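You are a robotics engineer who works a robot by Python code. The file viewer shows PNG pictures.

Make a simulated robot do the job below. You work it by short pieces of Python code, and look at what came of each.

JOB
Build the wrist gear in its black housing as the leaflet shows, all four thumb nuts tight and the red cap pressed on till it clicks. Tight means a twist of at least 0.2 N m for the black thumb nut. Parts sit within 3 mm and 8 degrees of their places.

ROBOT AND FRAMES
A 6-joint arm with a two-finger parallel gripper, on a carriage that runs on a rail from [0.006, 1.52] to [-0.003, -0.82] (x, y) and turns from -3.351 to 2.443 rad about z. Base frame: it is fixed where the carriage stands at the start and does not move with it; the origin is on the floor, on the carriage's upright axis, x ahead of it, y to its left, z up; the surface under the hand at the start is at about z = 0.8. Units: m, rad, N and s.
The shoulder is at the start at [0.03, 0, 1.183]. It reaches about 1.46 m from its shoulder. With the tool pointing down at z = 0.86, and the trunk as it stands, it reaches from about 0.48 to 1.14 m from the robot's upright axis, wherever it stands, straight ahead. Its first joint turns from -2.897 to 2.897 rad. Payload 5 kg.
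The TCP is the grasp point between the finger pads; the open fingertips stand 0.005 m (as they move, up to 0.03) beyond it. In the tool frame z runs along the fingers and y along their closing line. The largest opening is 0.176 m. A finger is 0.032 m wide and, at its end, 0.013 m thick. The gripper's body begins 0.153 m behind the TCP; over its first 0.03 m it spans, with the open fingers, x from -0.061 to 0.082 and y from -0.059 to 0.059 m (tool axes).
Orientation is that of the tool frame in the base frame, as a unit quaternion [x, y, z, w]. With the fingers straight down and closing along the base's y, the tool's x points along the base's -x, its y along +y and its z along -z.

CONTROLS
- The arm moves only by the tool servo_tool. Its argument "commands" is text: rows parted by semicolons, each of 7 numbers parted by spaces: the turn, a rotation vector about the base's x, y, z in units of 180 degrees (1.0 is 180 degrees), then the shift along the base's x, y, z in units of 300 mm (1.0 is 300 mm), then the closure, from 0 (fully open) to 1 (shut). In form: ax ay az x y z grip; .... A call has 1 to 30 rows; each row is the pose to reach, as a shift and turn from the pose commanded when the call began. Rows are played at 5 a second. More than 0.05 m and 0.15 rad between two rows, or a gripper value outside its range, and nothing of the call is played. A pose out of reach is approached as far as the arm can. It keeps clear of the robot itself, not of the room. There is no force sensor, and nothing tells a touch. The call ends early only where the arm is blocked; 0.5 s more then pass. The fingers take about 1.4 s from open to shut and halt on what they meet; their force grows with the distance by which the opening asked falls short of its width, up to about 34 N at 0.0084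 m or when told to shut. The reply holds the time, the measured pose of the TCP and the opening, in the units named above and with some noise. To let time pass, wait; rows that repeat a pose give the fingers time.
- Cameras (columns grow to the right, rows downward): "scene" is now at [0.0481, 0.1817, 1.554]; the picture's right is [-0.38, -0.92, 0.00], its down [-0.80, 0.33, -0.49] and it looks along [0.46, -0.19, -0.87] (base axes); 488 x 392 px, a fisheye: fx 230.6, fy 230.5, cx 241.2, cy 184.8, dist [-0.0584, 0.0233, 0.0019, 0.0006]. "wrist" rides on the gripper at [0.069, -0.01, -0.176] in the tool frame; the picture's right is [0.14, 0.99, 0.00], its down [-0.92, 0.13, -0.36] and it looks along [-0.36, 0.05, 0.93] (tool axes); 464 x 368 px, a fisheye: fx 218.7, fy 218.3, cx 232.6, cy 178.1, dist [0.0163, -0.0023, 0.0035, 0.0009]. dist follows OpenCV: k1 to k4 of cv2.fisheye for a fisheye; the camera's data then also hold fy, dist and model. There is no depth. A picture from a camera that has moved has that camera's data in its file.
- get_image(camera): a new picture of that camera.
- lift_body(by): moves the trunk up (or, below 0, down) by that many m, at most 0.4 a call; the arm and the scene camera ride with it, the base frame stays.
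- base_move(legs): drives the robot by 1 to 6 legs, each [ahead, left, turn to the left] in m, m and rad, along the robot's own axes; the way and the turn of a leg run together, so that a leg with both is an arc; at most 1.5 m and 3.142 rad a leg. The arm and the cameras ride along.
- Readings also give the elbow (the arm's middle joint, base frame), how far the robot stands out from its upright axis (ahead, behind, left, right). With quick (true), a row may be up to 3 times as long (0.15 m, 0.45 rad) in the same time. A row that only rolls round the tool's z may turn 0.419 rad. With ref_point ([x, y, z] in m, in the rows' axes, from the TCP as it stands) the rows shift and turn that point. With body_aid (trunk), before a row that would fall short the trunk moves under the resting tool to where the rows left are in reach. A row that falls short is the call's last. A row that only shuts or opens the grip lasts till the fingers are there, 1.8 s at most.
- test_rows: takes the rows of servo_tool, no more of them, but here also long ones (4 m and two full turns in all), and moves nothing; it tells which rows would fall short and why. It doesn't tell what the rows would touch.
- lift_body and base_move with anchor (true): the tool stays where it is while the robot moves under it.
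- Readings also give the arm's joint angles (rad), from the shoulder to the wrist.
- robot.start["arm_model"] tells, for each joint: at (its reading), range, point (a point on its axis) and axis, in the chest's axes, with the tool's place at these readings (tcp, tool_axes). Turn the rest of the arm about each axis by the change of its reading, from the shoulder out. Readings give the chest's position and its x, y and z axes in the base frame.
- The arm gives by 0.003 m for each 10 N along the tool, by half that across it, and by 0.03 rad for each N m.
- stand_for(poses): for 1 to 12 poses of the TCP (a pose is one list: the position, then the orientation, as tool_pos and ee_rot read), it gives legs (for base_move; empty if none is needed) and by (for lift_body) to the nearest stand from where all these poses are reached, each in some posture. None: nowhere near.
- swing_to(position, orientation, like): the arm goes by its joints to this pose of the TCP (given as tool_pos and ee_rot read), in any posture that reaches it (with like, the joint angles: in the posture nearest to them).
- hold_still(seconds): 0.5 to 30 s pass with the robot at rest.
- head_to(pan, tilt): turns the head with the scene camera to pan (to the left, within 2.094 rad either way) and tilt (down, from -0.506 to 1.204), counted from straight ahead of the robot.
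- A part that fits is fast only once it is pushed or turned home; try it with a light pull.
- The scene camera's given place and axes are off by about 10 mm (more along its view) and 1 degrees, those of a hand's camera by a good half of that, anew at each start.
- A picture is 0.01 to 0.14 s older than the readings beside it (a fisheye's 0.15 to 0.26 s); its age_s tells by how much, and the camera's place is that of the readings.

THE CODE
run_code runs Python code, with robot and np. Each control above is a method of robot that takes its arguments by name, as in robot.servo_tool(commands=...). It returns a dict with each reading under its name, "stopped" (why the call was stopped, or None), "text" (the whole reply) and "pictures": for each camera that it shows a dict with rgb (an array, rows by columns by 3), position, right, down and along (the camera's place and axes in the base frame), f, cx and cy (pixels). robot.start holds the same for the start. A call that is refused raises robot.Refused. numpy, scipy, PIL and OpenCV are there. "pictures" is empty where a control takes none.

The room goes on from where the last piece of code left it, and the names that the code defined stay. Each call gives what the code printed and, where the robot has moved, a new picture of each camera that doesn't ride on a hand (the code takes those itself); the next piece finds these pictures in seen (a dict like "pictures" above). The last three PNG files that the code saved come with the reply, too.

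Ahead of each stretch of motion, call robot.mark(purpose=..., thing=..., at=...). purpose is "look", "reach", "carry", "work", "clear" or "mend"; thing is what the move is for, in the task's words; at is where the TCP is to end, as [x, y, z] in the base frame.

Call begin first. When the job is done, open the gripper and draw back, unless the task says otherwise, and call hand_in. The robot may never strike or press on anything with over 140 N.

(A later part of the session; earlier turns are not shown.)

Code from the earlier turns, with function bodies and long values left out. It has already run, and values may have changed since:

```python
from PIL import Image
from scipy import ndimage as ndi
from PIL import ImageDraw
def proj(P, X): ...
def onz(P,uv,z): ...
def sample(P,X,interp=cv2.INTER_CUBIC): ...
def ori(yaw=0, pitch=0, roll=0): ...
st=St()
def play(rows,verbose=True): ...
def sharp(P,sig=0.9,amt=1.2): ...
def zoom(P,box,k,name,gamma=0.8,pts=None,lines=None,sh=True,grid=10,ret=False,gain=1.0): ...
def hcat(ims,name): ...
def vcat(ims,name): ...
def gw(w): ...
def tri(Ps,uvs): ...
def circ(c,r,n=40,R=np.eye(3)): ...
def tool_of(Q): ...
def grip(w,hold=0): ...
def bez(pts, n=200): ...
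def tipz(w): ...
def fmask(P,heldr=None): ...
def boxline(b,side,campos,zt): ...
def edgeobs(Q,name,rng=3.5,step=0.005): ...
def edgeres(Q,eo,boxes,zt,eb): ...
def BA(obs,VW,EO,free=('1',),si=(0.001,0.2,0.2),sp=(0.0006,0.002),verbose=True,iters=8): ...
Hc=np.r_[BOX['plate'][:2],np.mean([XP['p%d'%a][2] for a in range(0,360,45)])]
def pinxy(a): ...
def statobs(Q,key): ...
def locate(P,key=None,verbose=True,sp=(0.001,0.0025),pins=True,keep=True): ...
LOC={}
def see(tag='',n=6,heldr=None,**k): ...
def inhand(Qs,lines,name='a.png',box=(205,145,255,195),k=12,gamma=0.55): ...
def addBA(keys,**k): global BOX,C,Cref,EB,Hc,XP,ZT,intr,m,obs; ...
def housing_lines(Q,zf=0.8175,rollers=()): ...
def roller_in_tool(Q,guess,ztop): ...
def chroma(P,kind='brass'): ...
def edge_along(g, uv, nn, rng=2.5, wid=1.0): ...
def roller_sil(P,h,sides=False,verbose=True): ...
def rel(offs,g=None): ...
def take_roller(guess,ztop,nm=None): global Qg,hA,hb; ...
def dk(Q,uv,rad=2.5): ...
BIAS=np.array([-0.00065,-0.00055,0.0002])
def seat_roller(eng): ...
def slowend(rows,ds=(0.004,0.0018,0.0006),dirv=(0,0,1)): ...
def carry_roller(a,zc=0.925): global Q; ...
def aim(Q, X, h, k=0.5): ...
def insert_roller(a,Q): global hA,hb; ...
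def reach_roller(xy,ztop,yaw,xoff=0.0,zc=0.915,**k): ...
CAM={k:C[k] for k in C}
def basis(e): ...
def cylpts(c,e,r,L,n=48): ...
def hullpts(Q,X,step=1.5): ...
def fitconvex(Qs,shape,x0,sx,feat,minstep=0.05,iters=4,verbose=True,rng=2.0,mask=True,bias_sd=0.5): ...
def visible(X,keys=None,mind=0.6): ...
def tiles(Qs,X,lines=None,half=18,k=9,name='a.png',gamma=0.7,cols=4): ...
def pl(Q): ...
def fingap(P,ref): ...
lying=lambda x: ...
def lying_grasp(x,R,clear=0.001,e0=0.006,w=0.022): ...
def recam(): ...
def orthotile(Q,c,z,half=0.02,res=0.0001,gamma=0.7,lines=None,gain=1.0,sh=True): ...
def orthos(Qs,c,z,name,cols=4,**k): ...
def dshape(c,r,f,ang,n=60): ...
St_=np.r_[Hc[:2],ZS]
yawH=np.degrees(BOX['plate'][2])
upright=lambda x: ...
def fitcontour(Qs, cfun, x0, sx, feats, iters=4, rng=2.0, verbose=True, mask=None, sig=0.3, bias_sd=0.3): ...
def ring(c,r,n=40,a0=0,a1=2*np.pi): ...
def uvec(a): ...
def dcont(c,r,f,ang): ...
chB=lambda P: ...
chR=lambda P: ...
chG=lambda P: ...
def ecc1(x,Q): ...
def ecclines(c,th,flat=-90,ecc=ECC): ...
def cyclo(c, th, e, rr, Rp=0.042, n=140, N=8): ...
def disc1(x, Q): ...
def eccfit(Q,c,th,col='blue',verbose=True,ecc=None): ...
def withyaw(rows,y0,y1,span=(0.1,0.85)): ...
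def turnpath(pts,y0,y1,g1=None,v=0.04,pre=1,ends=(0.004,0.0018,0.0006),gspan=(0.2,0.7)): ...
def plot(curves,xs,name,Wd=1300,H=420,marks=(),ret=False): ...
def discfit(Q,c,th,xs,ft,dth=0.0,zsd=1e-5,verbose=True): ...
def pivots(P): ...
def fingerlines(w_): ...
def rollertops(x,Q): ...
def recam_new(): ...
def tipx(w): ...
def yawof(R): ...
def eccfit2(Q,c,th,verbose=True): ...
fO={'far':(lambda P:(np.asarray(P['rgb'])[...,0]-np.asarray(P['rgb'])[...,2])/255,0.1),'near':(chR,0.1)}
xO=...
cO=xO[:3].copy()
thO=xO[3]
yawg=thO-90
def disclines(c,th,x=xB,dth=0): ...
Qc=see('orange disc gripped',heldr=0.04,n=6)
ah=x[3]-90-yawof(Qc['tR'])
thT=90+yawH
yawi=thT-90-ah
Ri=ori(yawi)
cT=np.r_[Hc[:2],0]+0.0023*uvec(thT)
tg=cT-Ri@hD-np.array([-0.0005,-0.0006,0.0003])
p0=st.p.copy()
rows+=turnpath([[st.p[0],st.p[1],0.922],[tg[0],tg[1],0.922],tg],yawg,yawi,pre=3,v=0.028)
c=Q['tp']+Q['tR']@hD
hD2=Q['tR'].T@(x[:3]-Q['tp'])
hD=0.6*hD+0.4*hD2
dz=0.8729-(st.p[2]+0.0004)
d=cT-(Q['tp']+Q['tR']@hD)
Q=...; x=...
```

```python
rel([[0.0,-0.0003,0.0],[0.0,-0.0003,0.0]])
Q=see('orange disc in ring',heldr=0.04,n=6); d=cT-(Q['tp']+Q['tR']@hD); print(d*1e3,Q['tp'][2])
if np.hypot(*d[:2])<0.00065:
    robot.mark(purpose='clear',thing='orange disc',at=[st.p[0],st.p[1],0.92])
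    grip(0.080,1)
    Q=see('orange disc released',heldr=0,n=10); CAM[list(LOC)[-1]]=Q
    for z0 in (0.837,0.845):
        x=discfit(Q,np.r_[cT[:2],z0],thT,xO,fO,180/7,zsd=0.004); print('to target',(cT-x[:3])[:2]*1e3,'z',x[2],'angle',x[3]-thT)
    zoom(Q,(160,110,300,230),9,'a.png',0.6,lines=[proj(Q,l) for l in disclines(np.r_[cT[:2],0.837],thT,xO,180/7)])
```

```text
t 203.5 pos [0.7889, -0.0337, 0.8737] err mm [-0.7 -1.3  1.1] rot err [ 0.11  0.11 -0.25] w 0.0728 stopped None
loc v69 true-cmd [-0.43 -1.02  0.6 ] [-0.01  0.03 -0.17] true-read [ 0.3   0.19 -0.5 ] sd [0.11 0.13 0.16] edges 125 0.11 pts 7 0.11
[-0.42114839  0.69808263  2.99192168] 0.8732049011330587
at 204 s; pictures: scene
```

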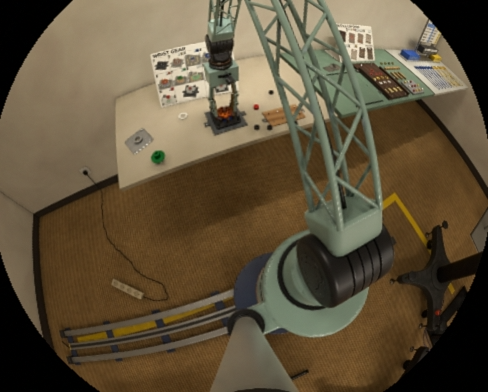

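```python
rel([[-0.00015,0.0002,-0.0002],[-0.00015,0.0002,-0.0009]])
Q=see('orange disc in ring',heldr=0.04,n=6); d=cT-(Q['tp']+Q['tR']@hD); print(d*1e3,Q['tp'][2])
if np.hypot(*d[:2])<0.0006:
    robot.mark(purpose='clear',thing='orange disc',at=[st.p[0],st.p[1],0.92])
    grip(0.080,1)
    Q=see('orange disc released',heldr=0,n=10); CAM[list(LOC)[-1]]=Q
    for z0 in (0.837,0.845):
        x=discfit(Q,np.r_[cT[:2],z0],thT,xO,fO,180/7,zsd=0.004); print('to target',(cT-x[:3])[:2]*1e3,'z',x[2],'angle',x[3]-thT)
    zoom(Q,(160,110,300,230),9,'a.png',0.6,lines=[proj(Q,l) for l in disclines(np.r_[cT[:2],0.837],thT,xO,180/7)])
```

```text
t 204.5 pos [0.7887, -0.0324, 0.8723] err mm [-0.8 -0.2  0.6] rot err [ 0.11 -0.   -0.25] w 0.0728 stopped None
loc v70 true-cmd [-0.8  -0.87  1.41] [ 0.03  0.05 -0.14] true-read [-0.33 -0.56  0.81] sd [0.11 0.13 0.16] edges 127 0.1 pts 7 0.1
[0.11003352 0.33635003 3.08318807] 0.8731124897916696
t 206.0 pos [0.7886, -0.0329, 0.8728] err mm [-0.9 -0.7  1.1] rot err [ 0.11  0.11 -0.25] w 0.0799 stopped None
loc v71 true-cmd [-0.82 -0.88  0.84] [-0.01  0.07 -0.14] true-read [ 0.05 -0.17 -0.26] sd [0.11 0.13 0.16] edges 129 0.09 pts 7 0.09
fit [0.78837, -0.03127, 0.83718, 89.36135] sd [0.00012, 4e-05, 0.00034, 0.12194] bias {'far': 0.39, 'near': 0.19} n [[81, 0, 49, 37]] med 0.13
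to target [-0.42931775 -0.38280366] z 0.8371817081770926 angle -0.3432351567036136
fit [0.78835, -0.03128, 0.83727, 89.35682] sd [0.00012, 4e-05, 0.00034, 0.12188] bias {'far': 0.38, 'near': 0.2} n [[81, 0, 49, 37]] med 0.12
to target [-0.41009925 -0.38042345] z 0.8372699800753156 angle -0.3477656173503192
at 207 s; pictures: scene, a.png
```

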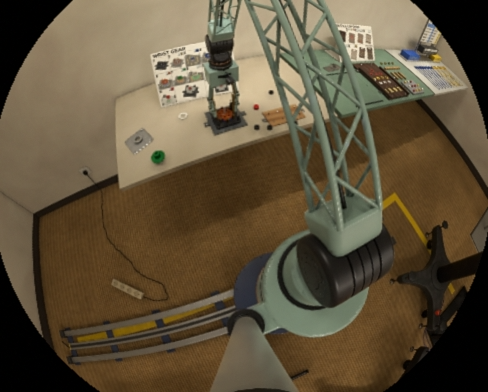

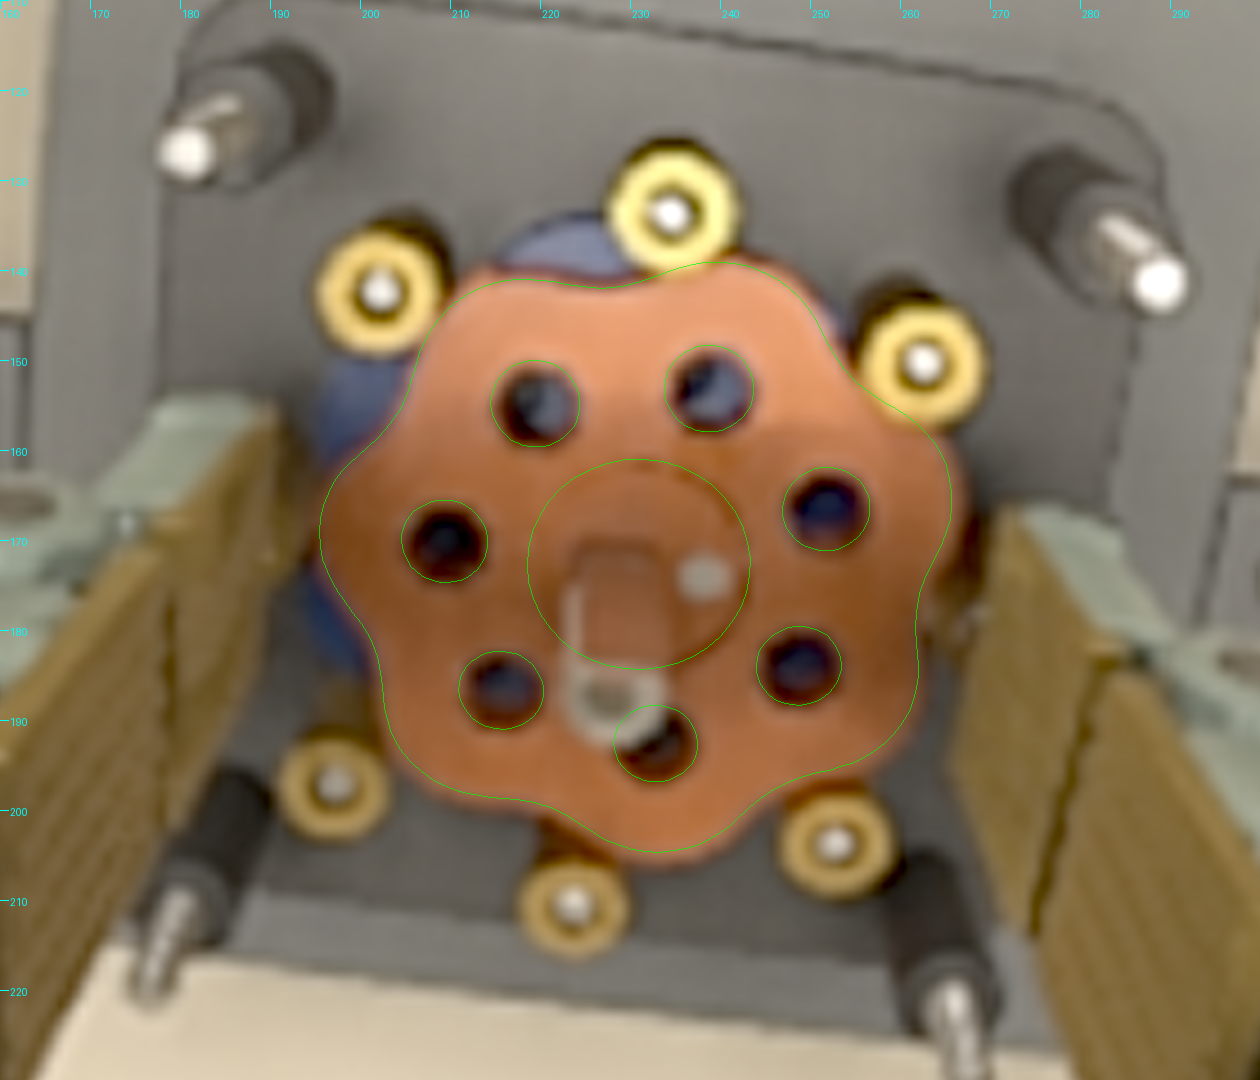

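```python
recam_new()
cG=tri([CAM['1'],CAM['3'],CAM['0']],[(425,102.3),(425.7,210.7),(403.3,169.7)]); print(cG)
Gm=np.r_[cG[:2],0.818]
ks=[]
for k,q in CAM.items():
    uv=proj(q,Gm); d=Gm-q['position']
    if 5<uv[0]<459 and 5<uv[1]<330 and fmask(q,0)[int(uv[1]),int(uv[0])]: ks.append((k,round(float(np.linalg.norm(d)),2),int(np.degrees(np.arccos(-d[2]/np.linalg.norm(d)))),int(np.degrees(np.arctan2(-d[1],-d[0])))))
print(ks)
```

```text
[0.68736095 0.31288853 0.84021391]
[('0', 0.65, 45, -99), ('1', 0.51, 46, -76), ('3', 0.46, 54, -61), ('4', 0.42, 61, -60), ('5', 0.5, 60, -86), ('v09', 0.5, 60, -86), ('v10', 0.5, 60, -86), ('v11', 0.49, 61, -86), ('v21', 0.46, 57, -77), ('v22', 0.46, 57, -77), ('v23', 0.46, 57, -77), ('v24', 0.45, 58, -77), ('v26', 0.43, 55, -92), ('v27', 0.43, 56, -92), ('v29', 0.44, 55, -78), ('v35', 0.6, 69, -74), ('v60', 0.44, 52, -85), ('v61', 0.44, 53, -85), ('v64', 0.22, 31, -67), ('v71', 0.42, 56, -85), ('v65', 0.22, 31, -67), ('v66', 0.43, 56, -85), ('v67', 0.42, 56, -85), ('v68', 0.42, 56, -85), ('v69', 0.42, 56, -85), ('v70', 0.42, 56, -85)]
at 207 s; pictures: none, as the robot has not moved
```

```python
def virt(Q,X,half=0.045,n=450,gamma=0.6,lines=None,gain=1.0,ret=True):
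    # upright pinhole view aimed at X
    d=X-Q['position']; d/=np.linalg.norm(d); r=np.cross(d,[0,0,1.]); r/=np.linalg.norm(r); dn=np.cross(d,r)
    s=(np.arange(n)+.5)/n*2*half-half; G=X+s[None,:,None]*r+s[:,None,None]*dn
    a=sample(sharp(Q,0.9,0.8),G); a=np.clip(a*gain/255,0,1)**gamma*255; im=Image.fromarray(a.astype(np.uint8)); dr=ImageDraw.Draw(im,'RGBA'); D=np.linalg.norm(X-Q['position'])
    for L in lines or []:
        v_=np.array(L)-Q['position']; t=D/(v_@d); P=v_*t[:,None]; dr.line([((a_+half)/2/half*n,(b_+half)/2/half*n) for a_,b_ in zip(P@r,P@dn)],fill=(255,0,255,200))
    return im
def virts(Qs,X,name,cols=3,**k):
    ims=[virt(Q,X,**k) for Q in Qs]; return vcat([hcat(ims[i:i+cols],None) for i in range(0,len(ims),cols)],name)
virts([CAM[k] for k in ('v64','4','3','v24','v27','v71','v35','v11','v29')],Gm,'a.png')
```

```text
at 207 s; pictures: a.png
```

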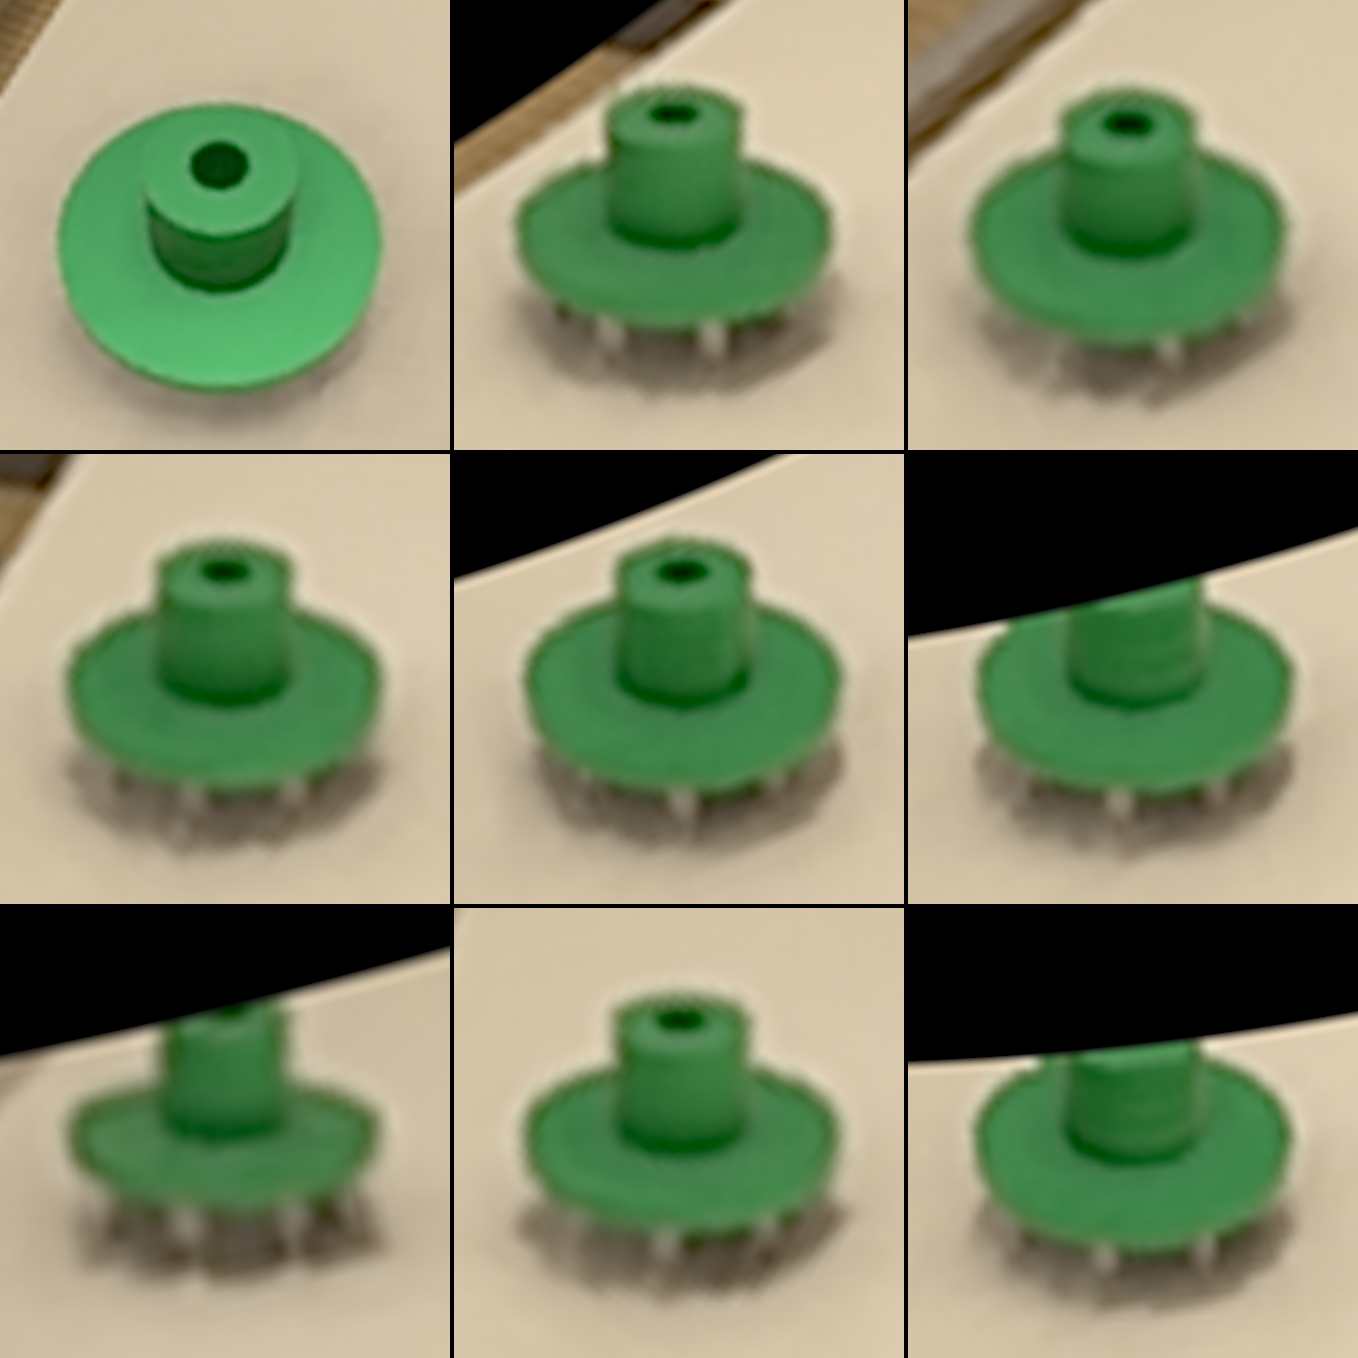

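```python
def greencont(x,Q):
    # cx,cy,Rf,zb,zt,Rh,zh,rb
    c=np.r_[x[:2],0]; out=[]
    def sd(X,N): return (N*(Q['position']-X)).sum(1)/np.linalg.norm(Q['position']-X,axis=1)
    def hid(X):
        d=Q['position']-X; ts=np.linspace(0,1,12)[:,None,None]; Y=X+d*((x[6]-X[:,2])/d[:,2])[None,:,None]*ts
        return (np.linalg.norm(Y[...,:2]-c[:2],axis=-1)<x[5]+0.003).any(0)
    X,N=ring(c+[0,0,x[4]],x[2],60); out.append(('g',X,N,(sd(X,N)<0)&~hid(X)))
    X,N=ring(c+[0,0,x[3]],x[2],60); out.append(('g',X,N,sd(X,N)>0))
    X,N=ring(c+[0,0,x[6]],x[5],30); d=X-Q['position']; Y=X+d*((x[4]-X[:,2])/d[:,2])[:,None]; out.append(('g',X,N,(sd(X,N)<0)&(np.linalg.norm(Y[:,:2]-c[:2],axis=1)>x[2]+0.004)))
    out.append(('e',X,N,(sd(X,N)>0.3)&(np.linalg.norm(c-Q['position'])<1.05)))
    X,N=ring(c+[0,0,x[6]],x[7],16); out.append(('h',X,N,None))
    return out
fG={'g':(lambda P:(np.asarray(P['rgb'])[...,1]-np.asarray(P['rgb'])[...,0])/255,0.08),'h':(lambda P:-chG(P),0.1),'e':(chG,0.06)}
Qs=[CAM[k] for k in ('v64','v65','4','3','v24','v27','v11','1')]
xG=fitcontour(Qs,greencont,[0.6874,0.3129,0.031,0.816,0.819,0.0135,0.841,0.0055],[.003,.003,.002,.003,.003,.002,.003,.001],fG,rng=2.5,iters=5)
def greenlines(c,th,x,zb=0.8003):
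    L=[circ(np.r_[c[:2],zb-0.8003+z],r) for z,r in((x[3],x[2]),(x[4],x[2]),(x[4],x[5]),(x[6],x[5]),(x[6],x[7]))]
    for i in range(7): p=np.r_[c[:2],zb]+0.0225*uvec(th+i*360/7); L.append(np.array([p,p+[0,0,0.006]]))
    return L
virts([CAM[k] for k in ('v64','4','v27')],Gm,'a.png',lines=greenlines(xG[:2],-92,xG))
ims=[]; angs=np.arange(-170,10,0.5); acc=[]
for k in ('4','3','v24','v21','v27','v26','v71','v66','v35','v11','5','v29'):
    q=CAM[k]; az=np.degrees(np.arctan2(*(q['position']-Gm)[1::-1])); X=np.r_[xG[:2],0]+0.0225*np.stack([np.cos(np.radians(angs)),np.sin(np.radians(angs)),0*angs],1)[None]+np.array([0,0,1.])*np.array([0.8015,0.8025,0.8035])[:,None,None]
    pr=sample(q,X)[...,0].mean(0); pr=pr-ndi.gaussian_filter1d(pr,30); wv=np.clip(1-np.abs(angs-az)/55,0,1)**0.5
    z=(pr*wv*np.exp(1j*7*np.radians(angs))).sum(); ph=(np.degrees(np.angle(z))/7+92+180/7)%(360/7)-180/7-92; print(k,int(az),round(ph,1),round(abs(z))); acc.append(z)
print('all',(np.degrees(np.angle(sum(acc)))/7+92+180/7)%(360/7)-180/7-92)
```

```text
fit [0.68796, 0.30936, 0.03162, 0.81527, 0.82206, 0.01378, 0.84483, 0.00493] sd [5e-05, 0.0001, 8e-05, 0.00015, 0.00019, 0.00015, 0.00014, 0.00014] bias {'e': 0.76, 'g': -0.61, 'h': 0.2} n [[27, 24, 0, 9, 16], [27, 24, 0, 9, 16], [20, 28, 16, 0, 15], [20, 28, 16, 0, 14], [20, 28, 15, 0, 14], [20, 29, 6, 0, 11], [20, 29, 15, 0, 11], [20, 29, 10, 0, 14]] med 0.19
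4 -60 -93.5 501
3 -61 -94.5 446
v24 -77 -94.1 280
v21 -77 -92.0 239
v27 -92 -94.0 366
v26 -92 -95.8 367
v71 -85 -93.1 476
v66 -85 -93.1 359
v35 -74 -84.2 203
v11 -86 -95.4 266
5 -86 -102.0 232
v29 -78 -93.3 509
all -93.87720255708814
at 207 s; pictures: a.png
```

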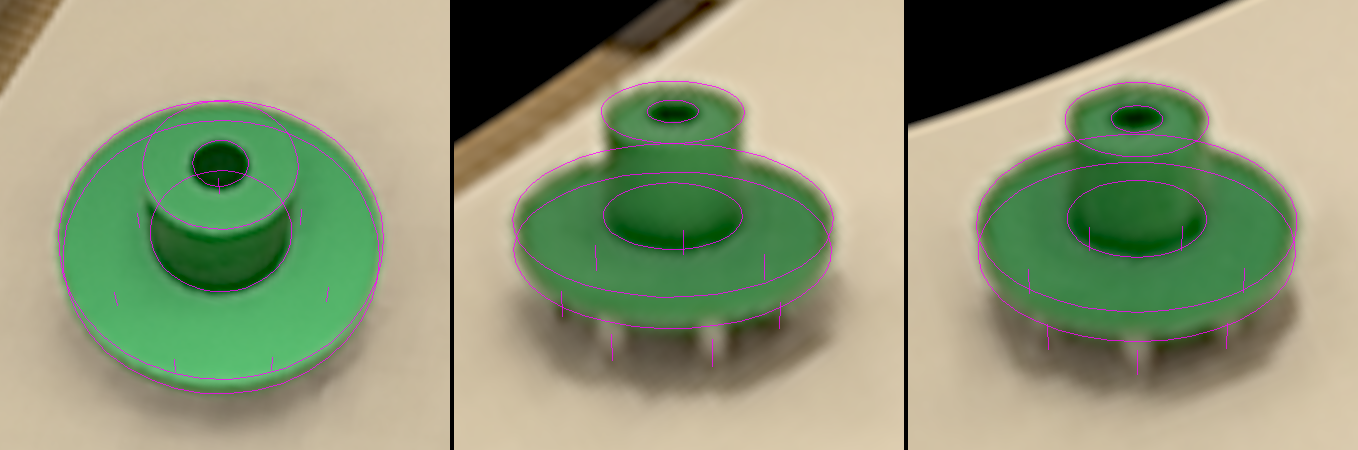

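```python
acc=[]
for k in ('4','3','v24','v21','v27','v26','v71','v66','v11','v29','v60'):
    q=CAM[k]; cxy=fitcontour([q],lambda x,Q:greencont(np.r_[x,xG[2:]],Q)[:3],xG[:2],[.002,.002],{'g':fG['g']},verbose=False,bias_sd=1)
    az=np.degrees(np.arctan2(*(q['position']-Gm)[1::-1])); X=np.r_[cxy,0]+0.0225*np.stack([np.cos(np.radians(angs)),np.sin(np.radians(angs)),0*angs],1)[None]+np.array([0,0,1.])*np.array([0.8005,0.8015,0.8025])[:,None,None]
    pr=sample(q,X)[...,0].mean(0); pr=pr-ndi.gaussian_filter1d(pr,30); wv=np.clip(1-np.abs(angs-az)/55,0,1)**0.5
    z=(pr*wv*np.exp(1j*7*np.radians(angs))).sum(); ph=(np.degrees(np.angle(z))/7+92+180/7)%(360/7)-180/7-92; print(k,int(az),np.round((cxy-xG[:2])*1e3,1),round(ph,1),round(abs(z))); acc.append(z)
phG=(np.degrees(np.angle(sum(acc)))/7+92+180/7)%(360/7)-180/7-92; print(phG)
yawg=phG+90; pg=np.r_[xG[:2],0.8275+tipx(0.028)]-np.array([-0.0003,-0.0004,0.0004])
robot.mark(purpose='reach',thing='green output',at=list(pg))
play(turnpath([[st.p[0],st.p[1],0.925],[pg[0],pg[1],0.92],pg],yawof(st.R),yawg,gw(0.042),pre=3,gspan=(0.35,0.7),v=0.04,ends=(0.005,0.002,0.0005)))
Qg=see('around green',heldr=0,n=10); CAM[list(LOC)[-1]]=Qg
def greenfit(Q,c,dz=0.0,verbose=True):
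    def cf(x,Q):
        y=np.r_[x[:2],xG[2:]]; y[[3,4,6]]+=x[2]; o=greencont(y,Q); return [o[0],o[1],o[4]]
    return fitcontour([Q],cf,[c[0],c[1],dz],[.002,.002,.0005],{k:fG[k] for k in 'gh'},mask=lambda Q:fmask(Q,0),verbose=verbose,bias_sd=0.6)
x=greenfit(Qg,xG[:2]); hG=Qg['tR'].T@(np.r_[x[:2],xG[3]+x[2]]-Qg['tp']); print('flange bottom in tool',hG*1e3)
zoom(Qg,(180,125,280,225),9,'a.png',0.7,lines=[proj(Qg,l) for l in greenlines(x[:2],phG,xG)[:5]])
```

```text
4 -60 [ 0.5 -0.5] -96.5 271
3 -61 [ 0.5 -0.4] -98.4 357
v24 -77 [ 0.2 -0.4] -97.9 172
v21 -77 [ 0.3 -0.3] -96.7 193
v27 -92 [0.1 0.6] -94.8 307
v26 -92 [ 0. -0.] -97.2 270
v71 -85 [ 0.3 -0.2] -93.1 326
v66 -85 [0.1 0.2] -93.2 247
v11 -86 [ 0.2 -0.1] -97.4 227
v29 -78 [ 0.2 -0.3] -94.8 307
v60 -85 [0.  0.4] -98.3 265
-96.12685475798187
t 210.2 pos [0.6874, 0.3094, 0.856] err mm [-0.9 -0.4 -1. ] rot err [-0.11  0.01 -0.06] w 0.0424 stopped None
loc v72 true-cmd [-0.27 -0.15  0.11] [-0.06  0.    0.02] true-read [0.58 0.31 1.13] sd [0.56 0.57 0.71] edges 64 0.07 pts 0 
fit [0.68864, 0.30846, -3e-05] sd [0.00018, 0.00013, 0.0005] bias {'g': -0.39, 'h': 0.62} n [[13, 20, 2]] med 0.07
flange bottom in tool [-0.77222929 -1.03594846 41.89233718]
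at 211 s; pictures: scene, a.png
```

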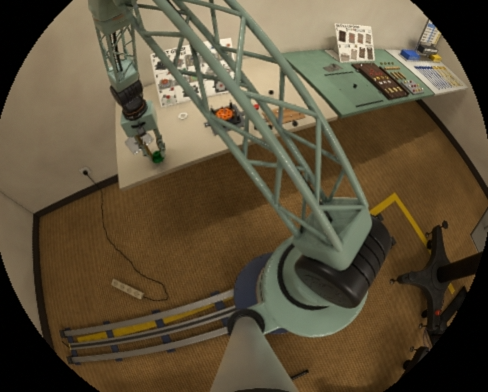

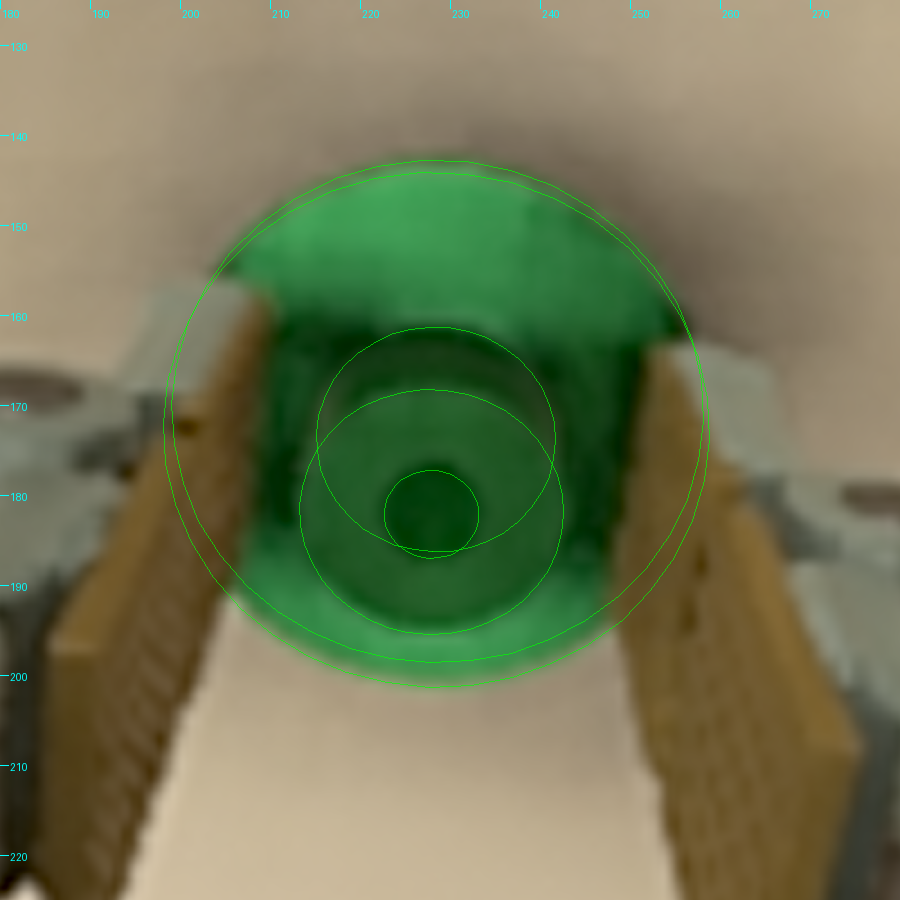

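```python
ims=[]; angs=np.arange(-160,-10,0.125); zs=np.arange(0.812,0.796,-0.0002)
for k in ('4','3','v24','v21','v27','v26','v71','v66','v11','v29','v60','v35'):
    q=CAM[k]; cxy=fitcontour([q],lambda x,Q:greencont(np.r_[x,xG[2:]],Q)[:3],xG[:2],[.002,.002],{'g':fG['g']},verbose=False,bias_sd=1)
    X=np.r_[cxy,0]+0.0225*np.stack([np.cos(np.radians(angs)),np.sin(np.radians(angs)),0*angs],1)[None]+np.array([0,0,1.])*zs[:,None,None]
    a=sample(sharp(q,0.9,0.8),X); im=Image.fromarray((np.clip(a*1.5/255,0,1)**0.9*255).astype(np.uint8)); d=ImageDraw.Draw(im,'RGBA')
    az=np.degrees(np.arctan2(*(q['position']-Gm)[1::-1])); d.text((2,2),'%s %d'%(k,az),fill='white')
    for t in (-93.5-360/7,-93.5,-93.5+360/7): x_=(t-angs[0])/0.125; d.line([(x_,0),(x_,14)],fill='magenta'); d.line([(x_,68),(x_,80)],fill='magenta')
    ims.append(im)
    pr=sample(q,X[30:48])[...,0].mean(0); out=[]
    for t in (-93.5,-93.5+360/7):
        if abs(t-az)<36:
            I=np.abs(angs-t)<11; p=pr[I]; ww=np.clip(p-(0.5*p.max()+0.5*p.min()),0,None); out.append(round((ww*angs[I]).sum()/ww.sum()-t-93.5,1))
    print(k,int(az),out)
vcat(ims,'a.png')
```

```text
4 -60 [np.float64(-95.1), np.float64(-91.5)]
3 -61 [np.float64(-99.1), np.float64(-91.2)]
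v24 -77 [np.float64(-95.4), np.float64(-91.6)]
v21 -77 [np.float64(-97.0), np.float64(-90.3)]
v27 -92 [np.float64(-92.7)]
v26 -92 [np.float64(-93.6)]
v71 -85 [np.float64(-94.3)]
v66 -85 [np.float64(-93.6)]
v11 -86 [np.float64(-96.2)]
v29 -78 [np.float64(-94.0)]
v60 -85 [np.float64(-94.2)]
v35 -74 [np.float64(-91.7), np.float64(-89.2)]
at 211 s; pictures: a.png
```

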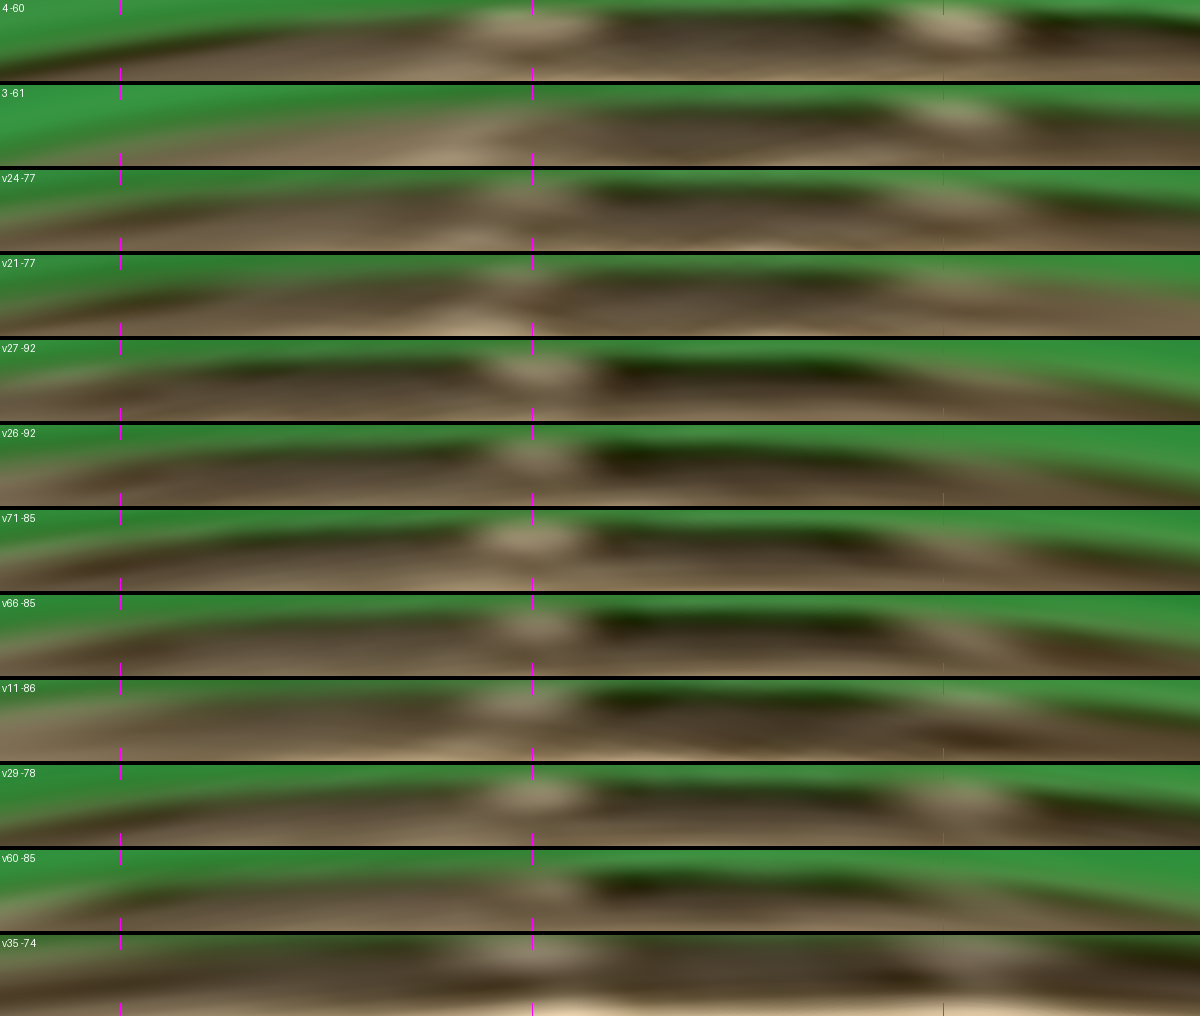

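```python
phG=-92.5; relG=phG-yawof(Qg['tR'])
rel([st.R@np.array([0,-0.0008,0])],gw(0.034)); grip(0.020,1)
Qc=see('green gripped',heldr=0.034,n=8); x=greenfit(Qc,xG[:2]); hG=Qc['tR'].T@(np.r_[x[:2],xG[3]+x[2]]-Qc['tp']); print('flange bottom in tool',hG*1e3)
hG[1]=0; yawi=-90.45-relG; Ri=ori(yawi); tg=np.r_[Hc[:2],0.8805]-Ri@hG-BIAS; print(yawi,tg)
robot.mark(purpose='carry',thing='green output',at=list(tg-[0,0,0.0435]))
play(turnpath([[st.p[0],st.p[1],0.95],[tg[0],tg[1],0.955],tg],yawg,yawi,pre=3,v=0.035))
Q=see('green over shaft',heldr=0.034,n=10)
c=Q['tp']+Q['tR']@hG; x=greenfit(Q,c,c[2]-xG[3]); c2=np.r_[x[:2],xG[3]+x[2]]; print('in tool',Q['tR'].T@(c2-Q['tp'])*1e3,'to shaft',(St_-c)*1e3,(St_-c2)*1e3)
hcat([zoom(q,(180,125,280,225),7,'',0.6,ret=True,lines=[proj(Q,l) for l in greenlines(c[:2],phG,xG,c[2]-xG[3]+0.8003)[:5]]) for q in (Qc,Q)],'a.png')
```

```text
t 211.3 pos [0.688, 0.3089, 0.8571] err mm [-0.2 -0.1  0.1] rot err [ 0.    0.   -0.06] w 0.0336 stopped None
t 212.3 pos [0.6879, 0.309, 0.8572] err mm [-0.3  0.   0.2] rot err [ 0.    0.   -0.06] w 0.0258 stopped None
loc v73 true-cmd [ 0.07 -0.72  0.77] [ 0.03  0.06 -0.01] true-read [ 0.34 -0.76  0.59] sd [0.55 0.55 0.69] edges 75 0.08 pts 0 
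fit [0.68864, 0.30804, -2e-05] sd [0.00019, 0.00015, 0.0005] bias {'g': -0.36, 'h': 0.0} n [[7, 20, 0]] med 0.09
flange bottom in tool [-0.46343011 -0.17878285 42.53694269]
-4.052683355181657 [ 0.78811607 -0.03337293  0.92283694]
t 217.1 pos [0.7864, -0.0334, 0.9239] err mm [-1.7 -0.   1.1] rot err [-0.12 -0.11  0.04] w 0.0258 stopped None
loc v74 true-cmd [-1.34 -0.23  0.64] [-0.07 -0.13  0.13] true-read [ 0.48 -0.3  -0.62] sd [0.18 0.16 0.23] edges 132 0.12 pts 8 0.07
fit [0.78724, -0.03364, 0.06565] sd [0.00019, 0.00014, 0.0005] bias {'g': -0.21, 'h': 0.41} n [[7, 19, 1]] med 0.1
in tool [-3.66995326e-01  3.29851557e-02  4.25642306e+01] to shaft [ 0.59233984 -0.27599565 -5.44078183] [ 0.68623415 -0.31546066 -5.41323747]
at 218 s; pictures: scene, a.png
```

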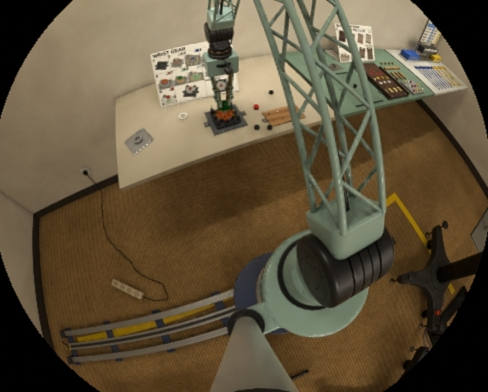

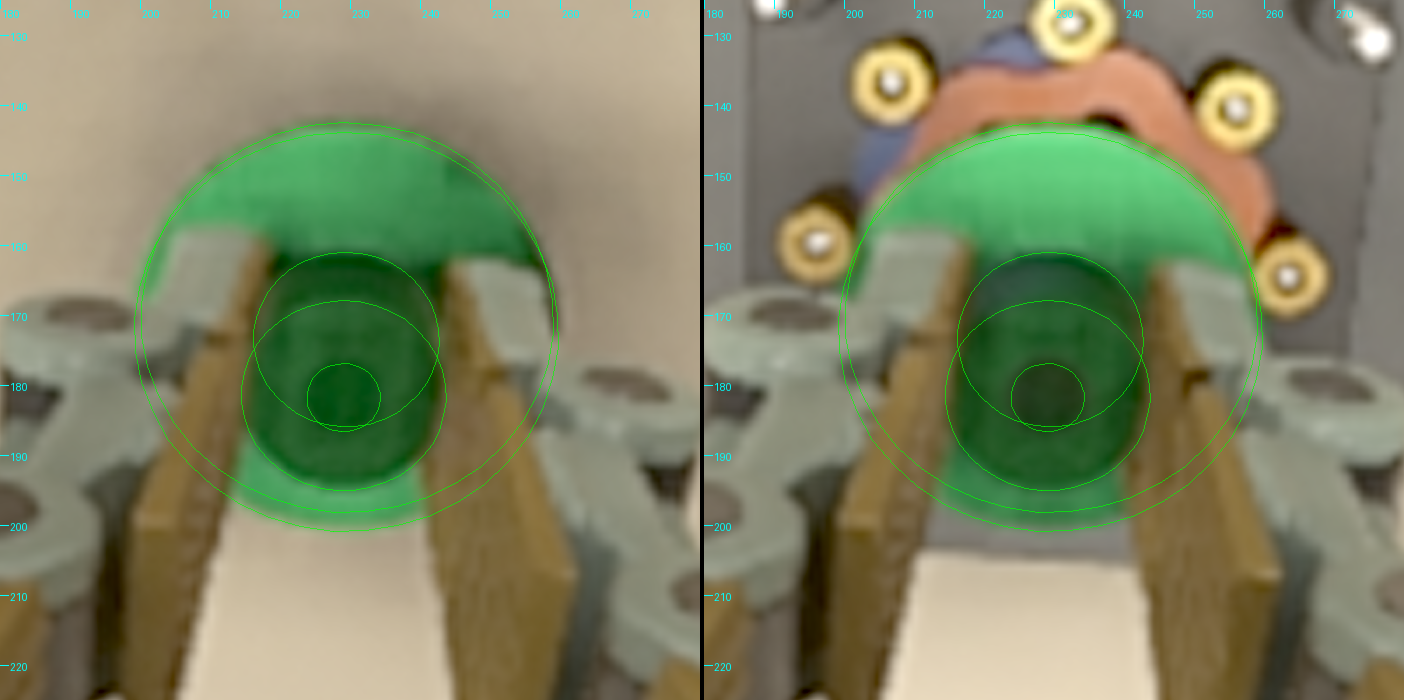

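```python
Q1=Q; d=aim(Q,St_,hG,0.6); print(d*1e3)
rel([[d[0],d[1],d[2]+z] for z in (0.0035,0.002,0.001,-0.0005,-0.002,-0.004)])
def status(Q,h): return Q['tp']+Q['tR']@h,(Q['tp']-st.p)[2]
Q=see('green on shaft',heldr=0.034,n=6); c,give=status(Q,hG); print(np.round((c-St_)*1e3,2),'give',give*1e3)
x=greenfit(Q,c,c[2]-xG[3]); print('in tool',Q['tR'].T@(np.r_[x[:2],xG[3]+x[2]]-Q['tp'])*1e3)
if give<0.0012:
    z=c[2]-0.8493; dx=(St_-c)*0.5
    rel([[dx[0],dx[1],-f] for f in (0.004,0.010,z-0.006,z-0.004,z-0.002,z)])
    Q2=see('green pins in',heldr=0.034,n=6); c,give=status(Q2,hG); print(np.round((c-St_)*1e3,2),c[2],'give',give*1e3)
    x=greenfit(Q2,c,c[2]-xG[3]); print('in tool',Q2['tR'].T@(np.r_[x[:2],xG[3]+x[2]]-Q2['tp'])*1e3)
    hcat([zoom(q,(180,125,280,225),7,'',0.6,ret=True) for q in (Q,Q2)],'a.png')
```

```text
[ 0.31725682 -0.14620287 -5.26495242]
t 219.0 pos [0.7872, -0.0341, 0.9115] err mm [-1.2 -0.6 -2.1] rot err [-0.12 -0.11  0.04] w 0.0258 stopped None
loc v75 true-cmd [-0.98 -0.44  0.15] [-0.06 -0.15  0.12] true-read [0.35 0.04 1.72] sd [0.17 0.15 0.22] edges 131 0.13 pts 7 0.07
[ 0.1  -0.08 -4.32] give 0.14691925410859064
fit [0.78799, -0.03404, 0.0559] sd [0.00019, 0.00015, 0.0005] bias {'g': -0.18, 'h': 0.0} n [[7, 19, 0]] med 0.1
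in tool [-4.29736340e-01 -3.69888447e-03  4.25527966e+01]
t 221.2 pos [0.7869, -0.0328, 0.8912] err mm [-1.5  0.7 -0.5] rot err [-0.12 -0.23  0.04] w 0.0258 stopped None
loc v76 true-cmd [-0.34 -0.19 -0.19] [-0.07 -0.17  0.15] true-read [ 1.35 -0.37  0.3 ] sd [0.15 0.15 0.22] edges 121 0.12 pts 5 0.23
[  0.7    0.2  -26.54] 0.8489644765297668 give -0.18876453969596252
fit [0.78867, -0.03388, 0.03369] sd [0.00019, 0.00016, 0.0005] bias {'g': -0.16, 'h': 0.0} n [[7, 19, 0]] med 0.1
in tool [-0.51170631 -0.12434665 42.54857213]
at 222 s; pictures: scene, a.png
```

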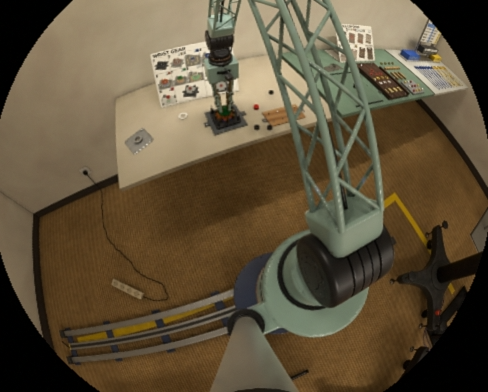

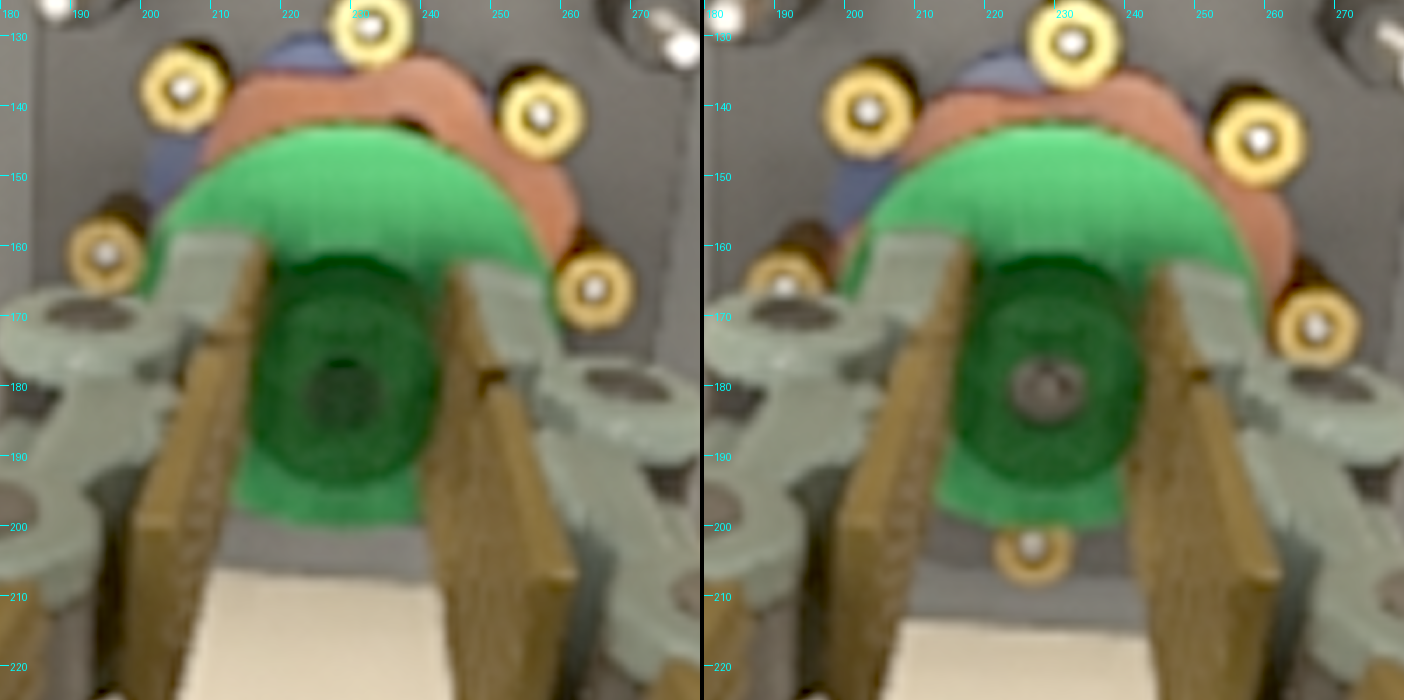

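```python
rel([[-0.0004,-0.0001,-f] for f in (0.002,0.004,0.0055,0.0075,0.010,0.0122)])
Q=see('green down',heldr=0.034,n=6); c,give=status(Q,hG); print(np.round((c-St_)*1e3,2),c[2],'give',give*1e3)
x=greenfit(Q,c,c[2]-xG[3]); print('in tool',Q['tR'].T@(np.r_[x[:2],xG[3]+x[2]]-Q['tp'])*1e3)
zoom(Q,(180,125,280,225),9,'a.png',0.6)
recam_new()
cR=onz(CAM['v37'],np.array([393.3,65.3]),0.804); print(cR,visible(cR))
virts([CAM[k] for k in ('v37','v39','v50')],cR,'b.png',half=0.03)
```

```text
t 223.1 pos [0.7876, -0.0345, 0.8801] err mm [-0.4 -0.9  0.6] rot err [-0.12 -0.11  0.04] w 0.0258 stopped None
loc v77 true-cmd [-0.1  -0.56  0.73] [-0.12 -0.14  0.14] true-read [ 0.39  0.37 -0.08] sd [0.13 0.14 0.19] edges 119 0.12 pts 5 0.16
[  0.53  -0.3  -37.81] 0.8376876701303759 give 0.734562679818751
fit [0.7887, -0.03429, 0.02242] sd [0.00019, 0.00016, 0.0005] bias {'g': -0.07, 'h': 0.0} n [[7, 19, 0]] med 0.06
in tool [-7.09157687e-01 -1.63753305e-02  4.25370303e+01]
[0.89769894 0.14784658 0.804     ] [('v14', 0.34), ('v15', 0.34), ('v16', 0.33), ('v17', 0.34), ('v18', 0.33), ('v29', 0.35), ('v30', 0.34), ('v31', 0.34), ('v32', 0.34), ('v33', 0.34), ('v34', 0.34), ('v37', 0.19), ('v38', 0.19), ('v39', 0.18), ('v46', 0.33), ('v47', 0.32), ('v48', 0.27), ('v49', 0.3), ('v50', 0.31), ('v51', 0.3), ('v52', 0.3), ('v53', 0.31), ('v54', 0.31), ('v55', 0.3), ('v56', 0.3), ('v57', 0.36)]
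at 224 s; pictures: scene, a.png, b.png
```

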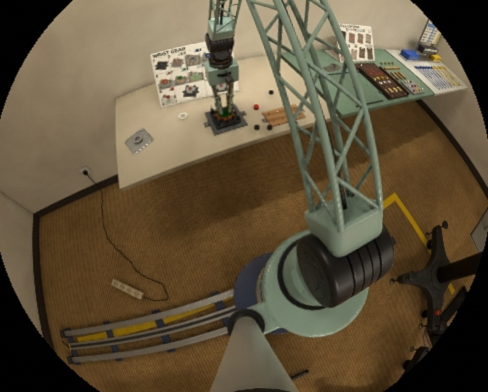

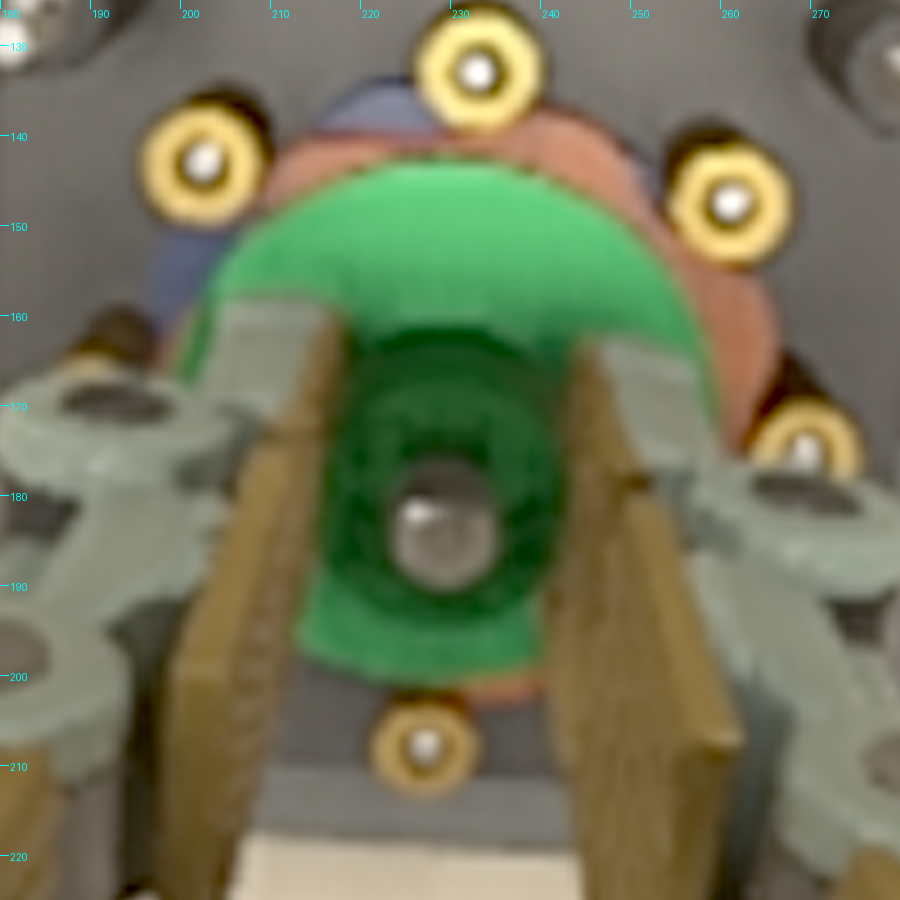

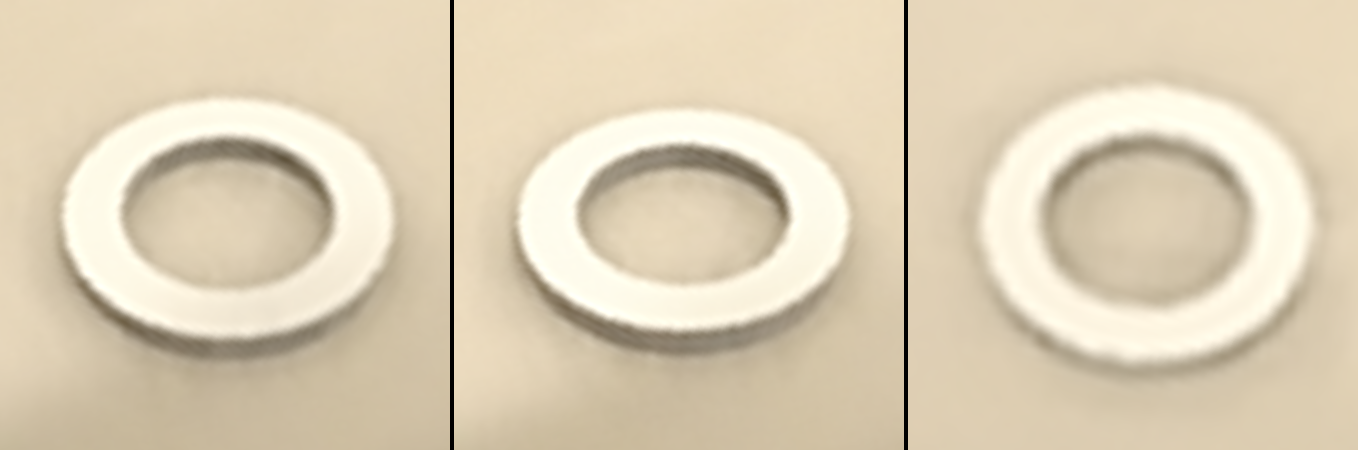

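```python
robot.mark(purpose='clear',thing='green output',at=[st.p[0],st.p[1],0.925]); grip(0.034)
def ringcont(x,Q):
    Xo,No=ring(x[:3],x[3],48); Xi,Ni=ring(x[:3],x[4],36); return [('o',Xo,No,None),('i',Xi,-Ni,None)]
fW={'o':(chB,0.06),'i':(chB,0.06)}
xR=fitcontour([CAM[k] for k in ('v37','v38','v39','v50','v48','v29','v16')],ringcont,[cR[0],cR[1],0.8043,0.022,0.014],[.002,.002,.001,.001,.001],fW)
pg=np.r_[xR[:2],0.8004+tipx(0.045)]-np.array([-0.0006,-0.0004,0.0005])
robot.mark(purpose='reach',thing='white ring',at=list(pg))
play(turnpath([[st.p[0],st.p[1],0.925],[pg[0],pg[1],0.91],pg],yawof(st.R),0,gw(0.055),pre=3,gspan=(0.35,0.7),v=0.035,ends=(0.005,0.002,0.0007)))
Qg=see('around ring',heldr=0,n=8); CAM[list(LOC)[-1]]=Qg
def ringfit(Q,c,zsd=0.0003,verbose=True,ft=None): return fitcontour([Q],lambda x,Q:ringcont(np.r_[x,xR[3:]],Q),c,[.002,.002,zsd],ft or fW,mask=lambda Q:fmask(Q,0),verbose=verbose)
x=ringfit(Qg,xR[:3]); hR=Qg['tR'].T@(x-Qg['tp']); print('in tool',hR*1e3,'tip z',Qg['tp'][2]-tipx(0.055))
zoom(Qg,(180,125,280,225),9,'a.png',0.7,lines=[proj(Qg,circ(x,r_)) for r_ in xR[3:]])
```

```text
t 224.4 pos [0.7875, -0.0345, 0.8804] err mm [-0.5 -0.9  0.9] rot err [-0.12 -0.23  0.04] w 0.034 stopped None
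fit [0.89912, 0.14653, 0.80493, 0.02191, 0.01436] sd [3e-05, 2e-05, 4e-05, 7e-05, 8e-05] bias {'i': 0.07, 'o': 0.05} n [[48, 36], [48, 36], [48, 36], [48, 36], [48, 36], [48, 36], [48, 36]] med 0.08
t 227.7 pos [0.8999, 0.1461, 0.8284] err mm [ 0.2 -0.8 -1.4] rot err [ 0.11  0.23 -0.23] w 0.0549 stopped None
loc v78 true-cmd [ 0.   -1.6  -0.02] [ 0.18  0.08 -0.18] true-read [-0.18 -0.77  1.34] sd [0.18 0.14 0.32] edges 54 0.05 pts 6 0.06
fit [0.8991, 0.14677, 0.80491] sd [0.00012, 5e-05, 0.0003] bias {'i': 0.26, 'o': -0.04} n [[48, 36]] med 0.12
in tool [ 0.59322159  1.36455907 24.83380513] tip z 0.8002111744593556
at 228 s; pictures: scene, a.png
```

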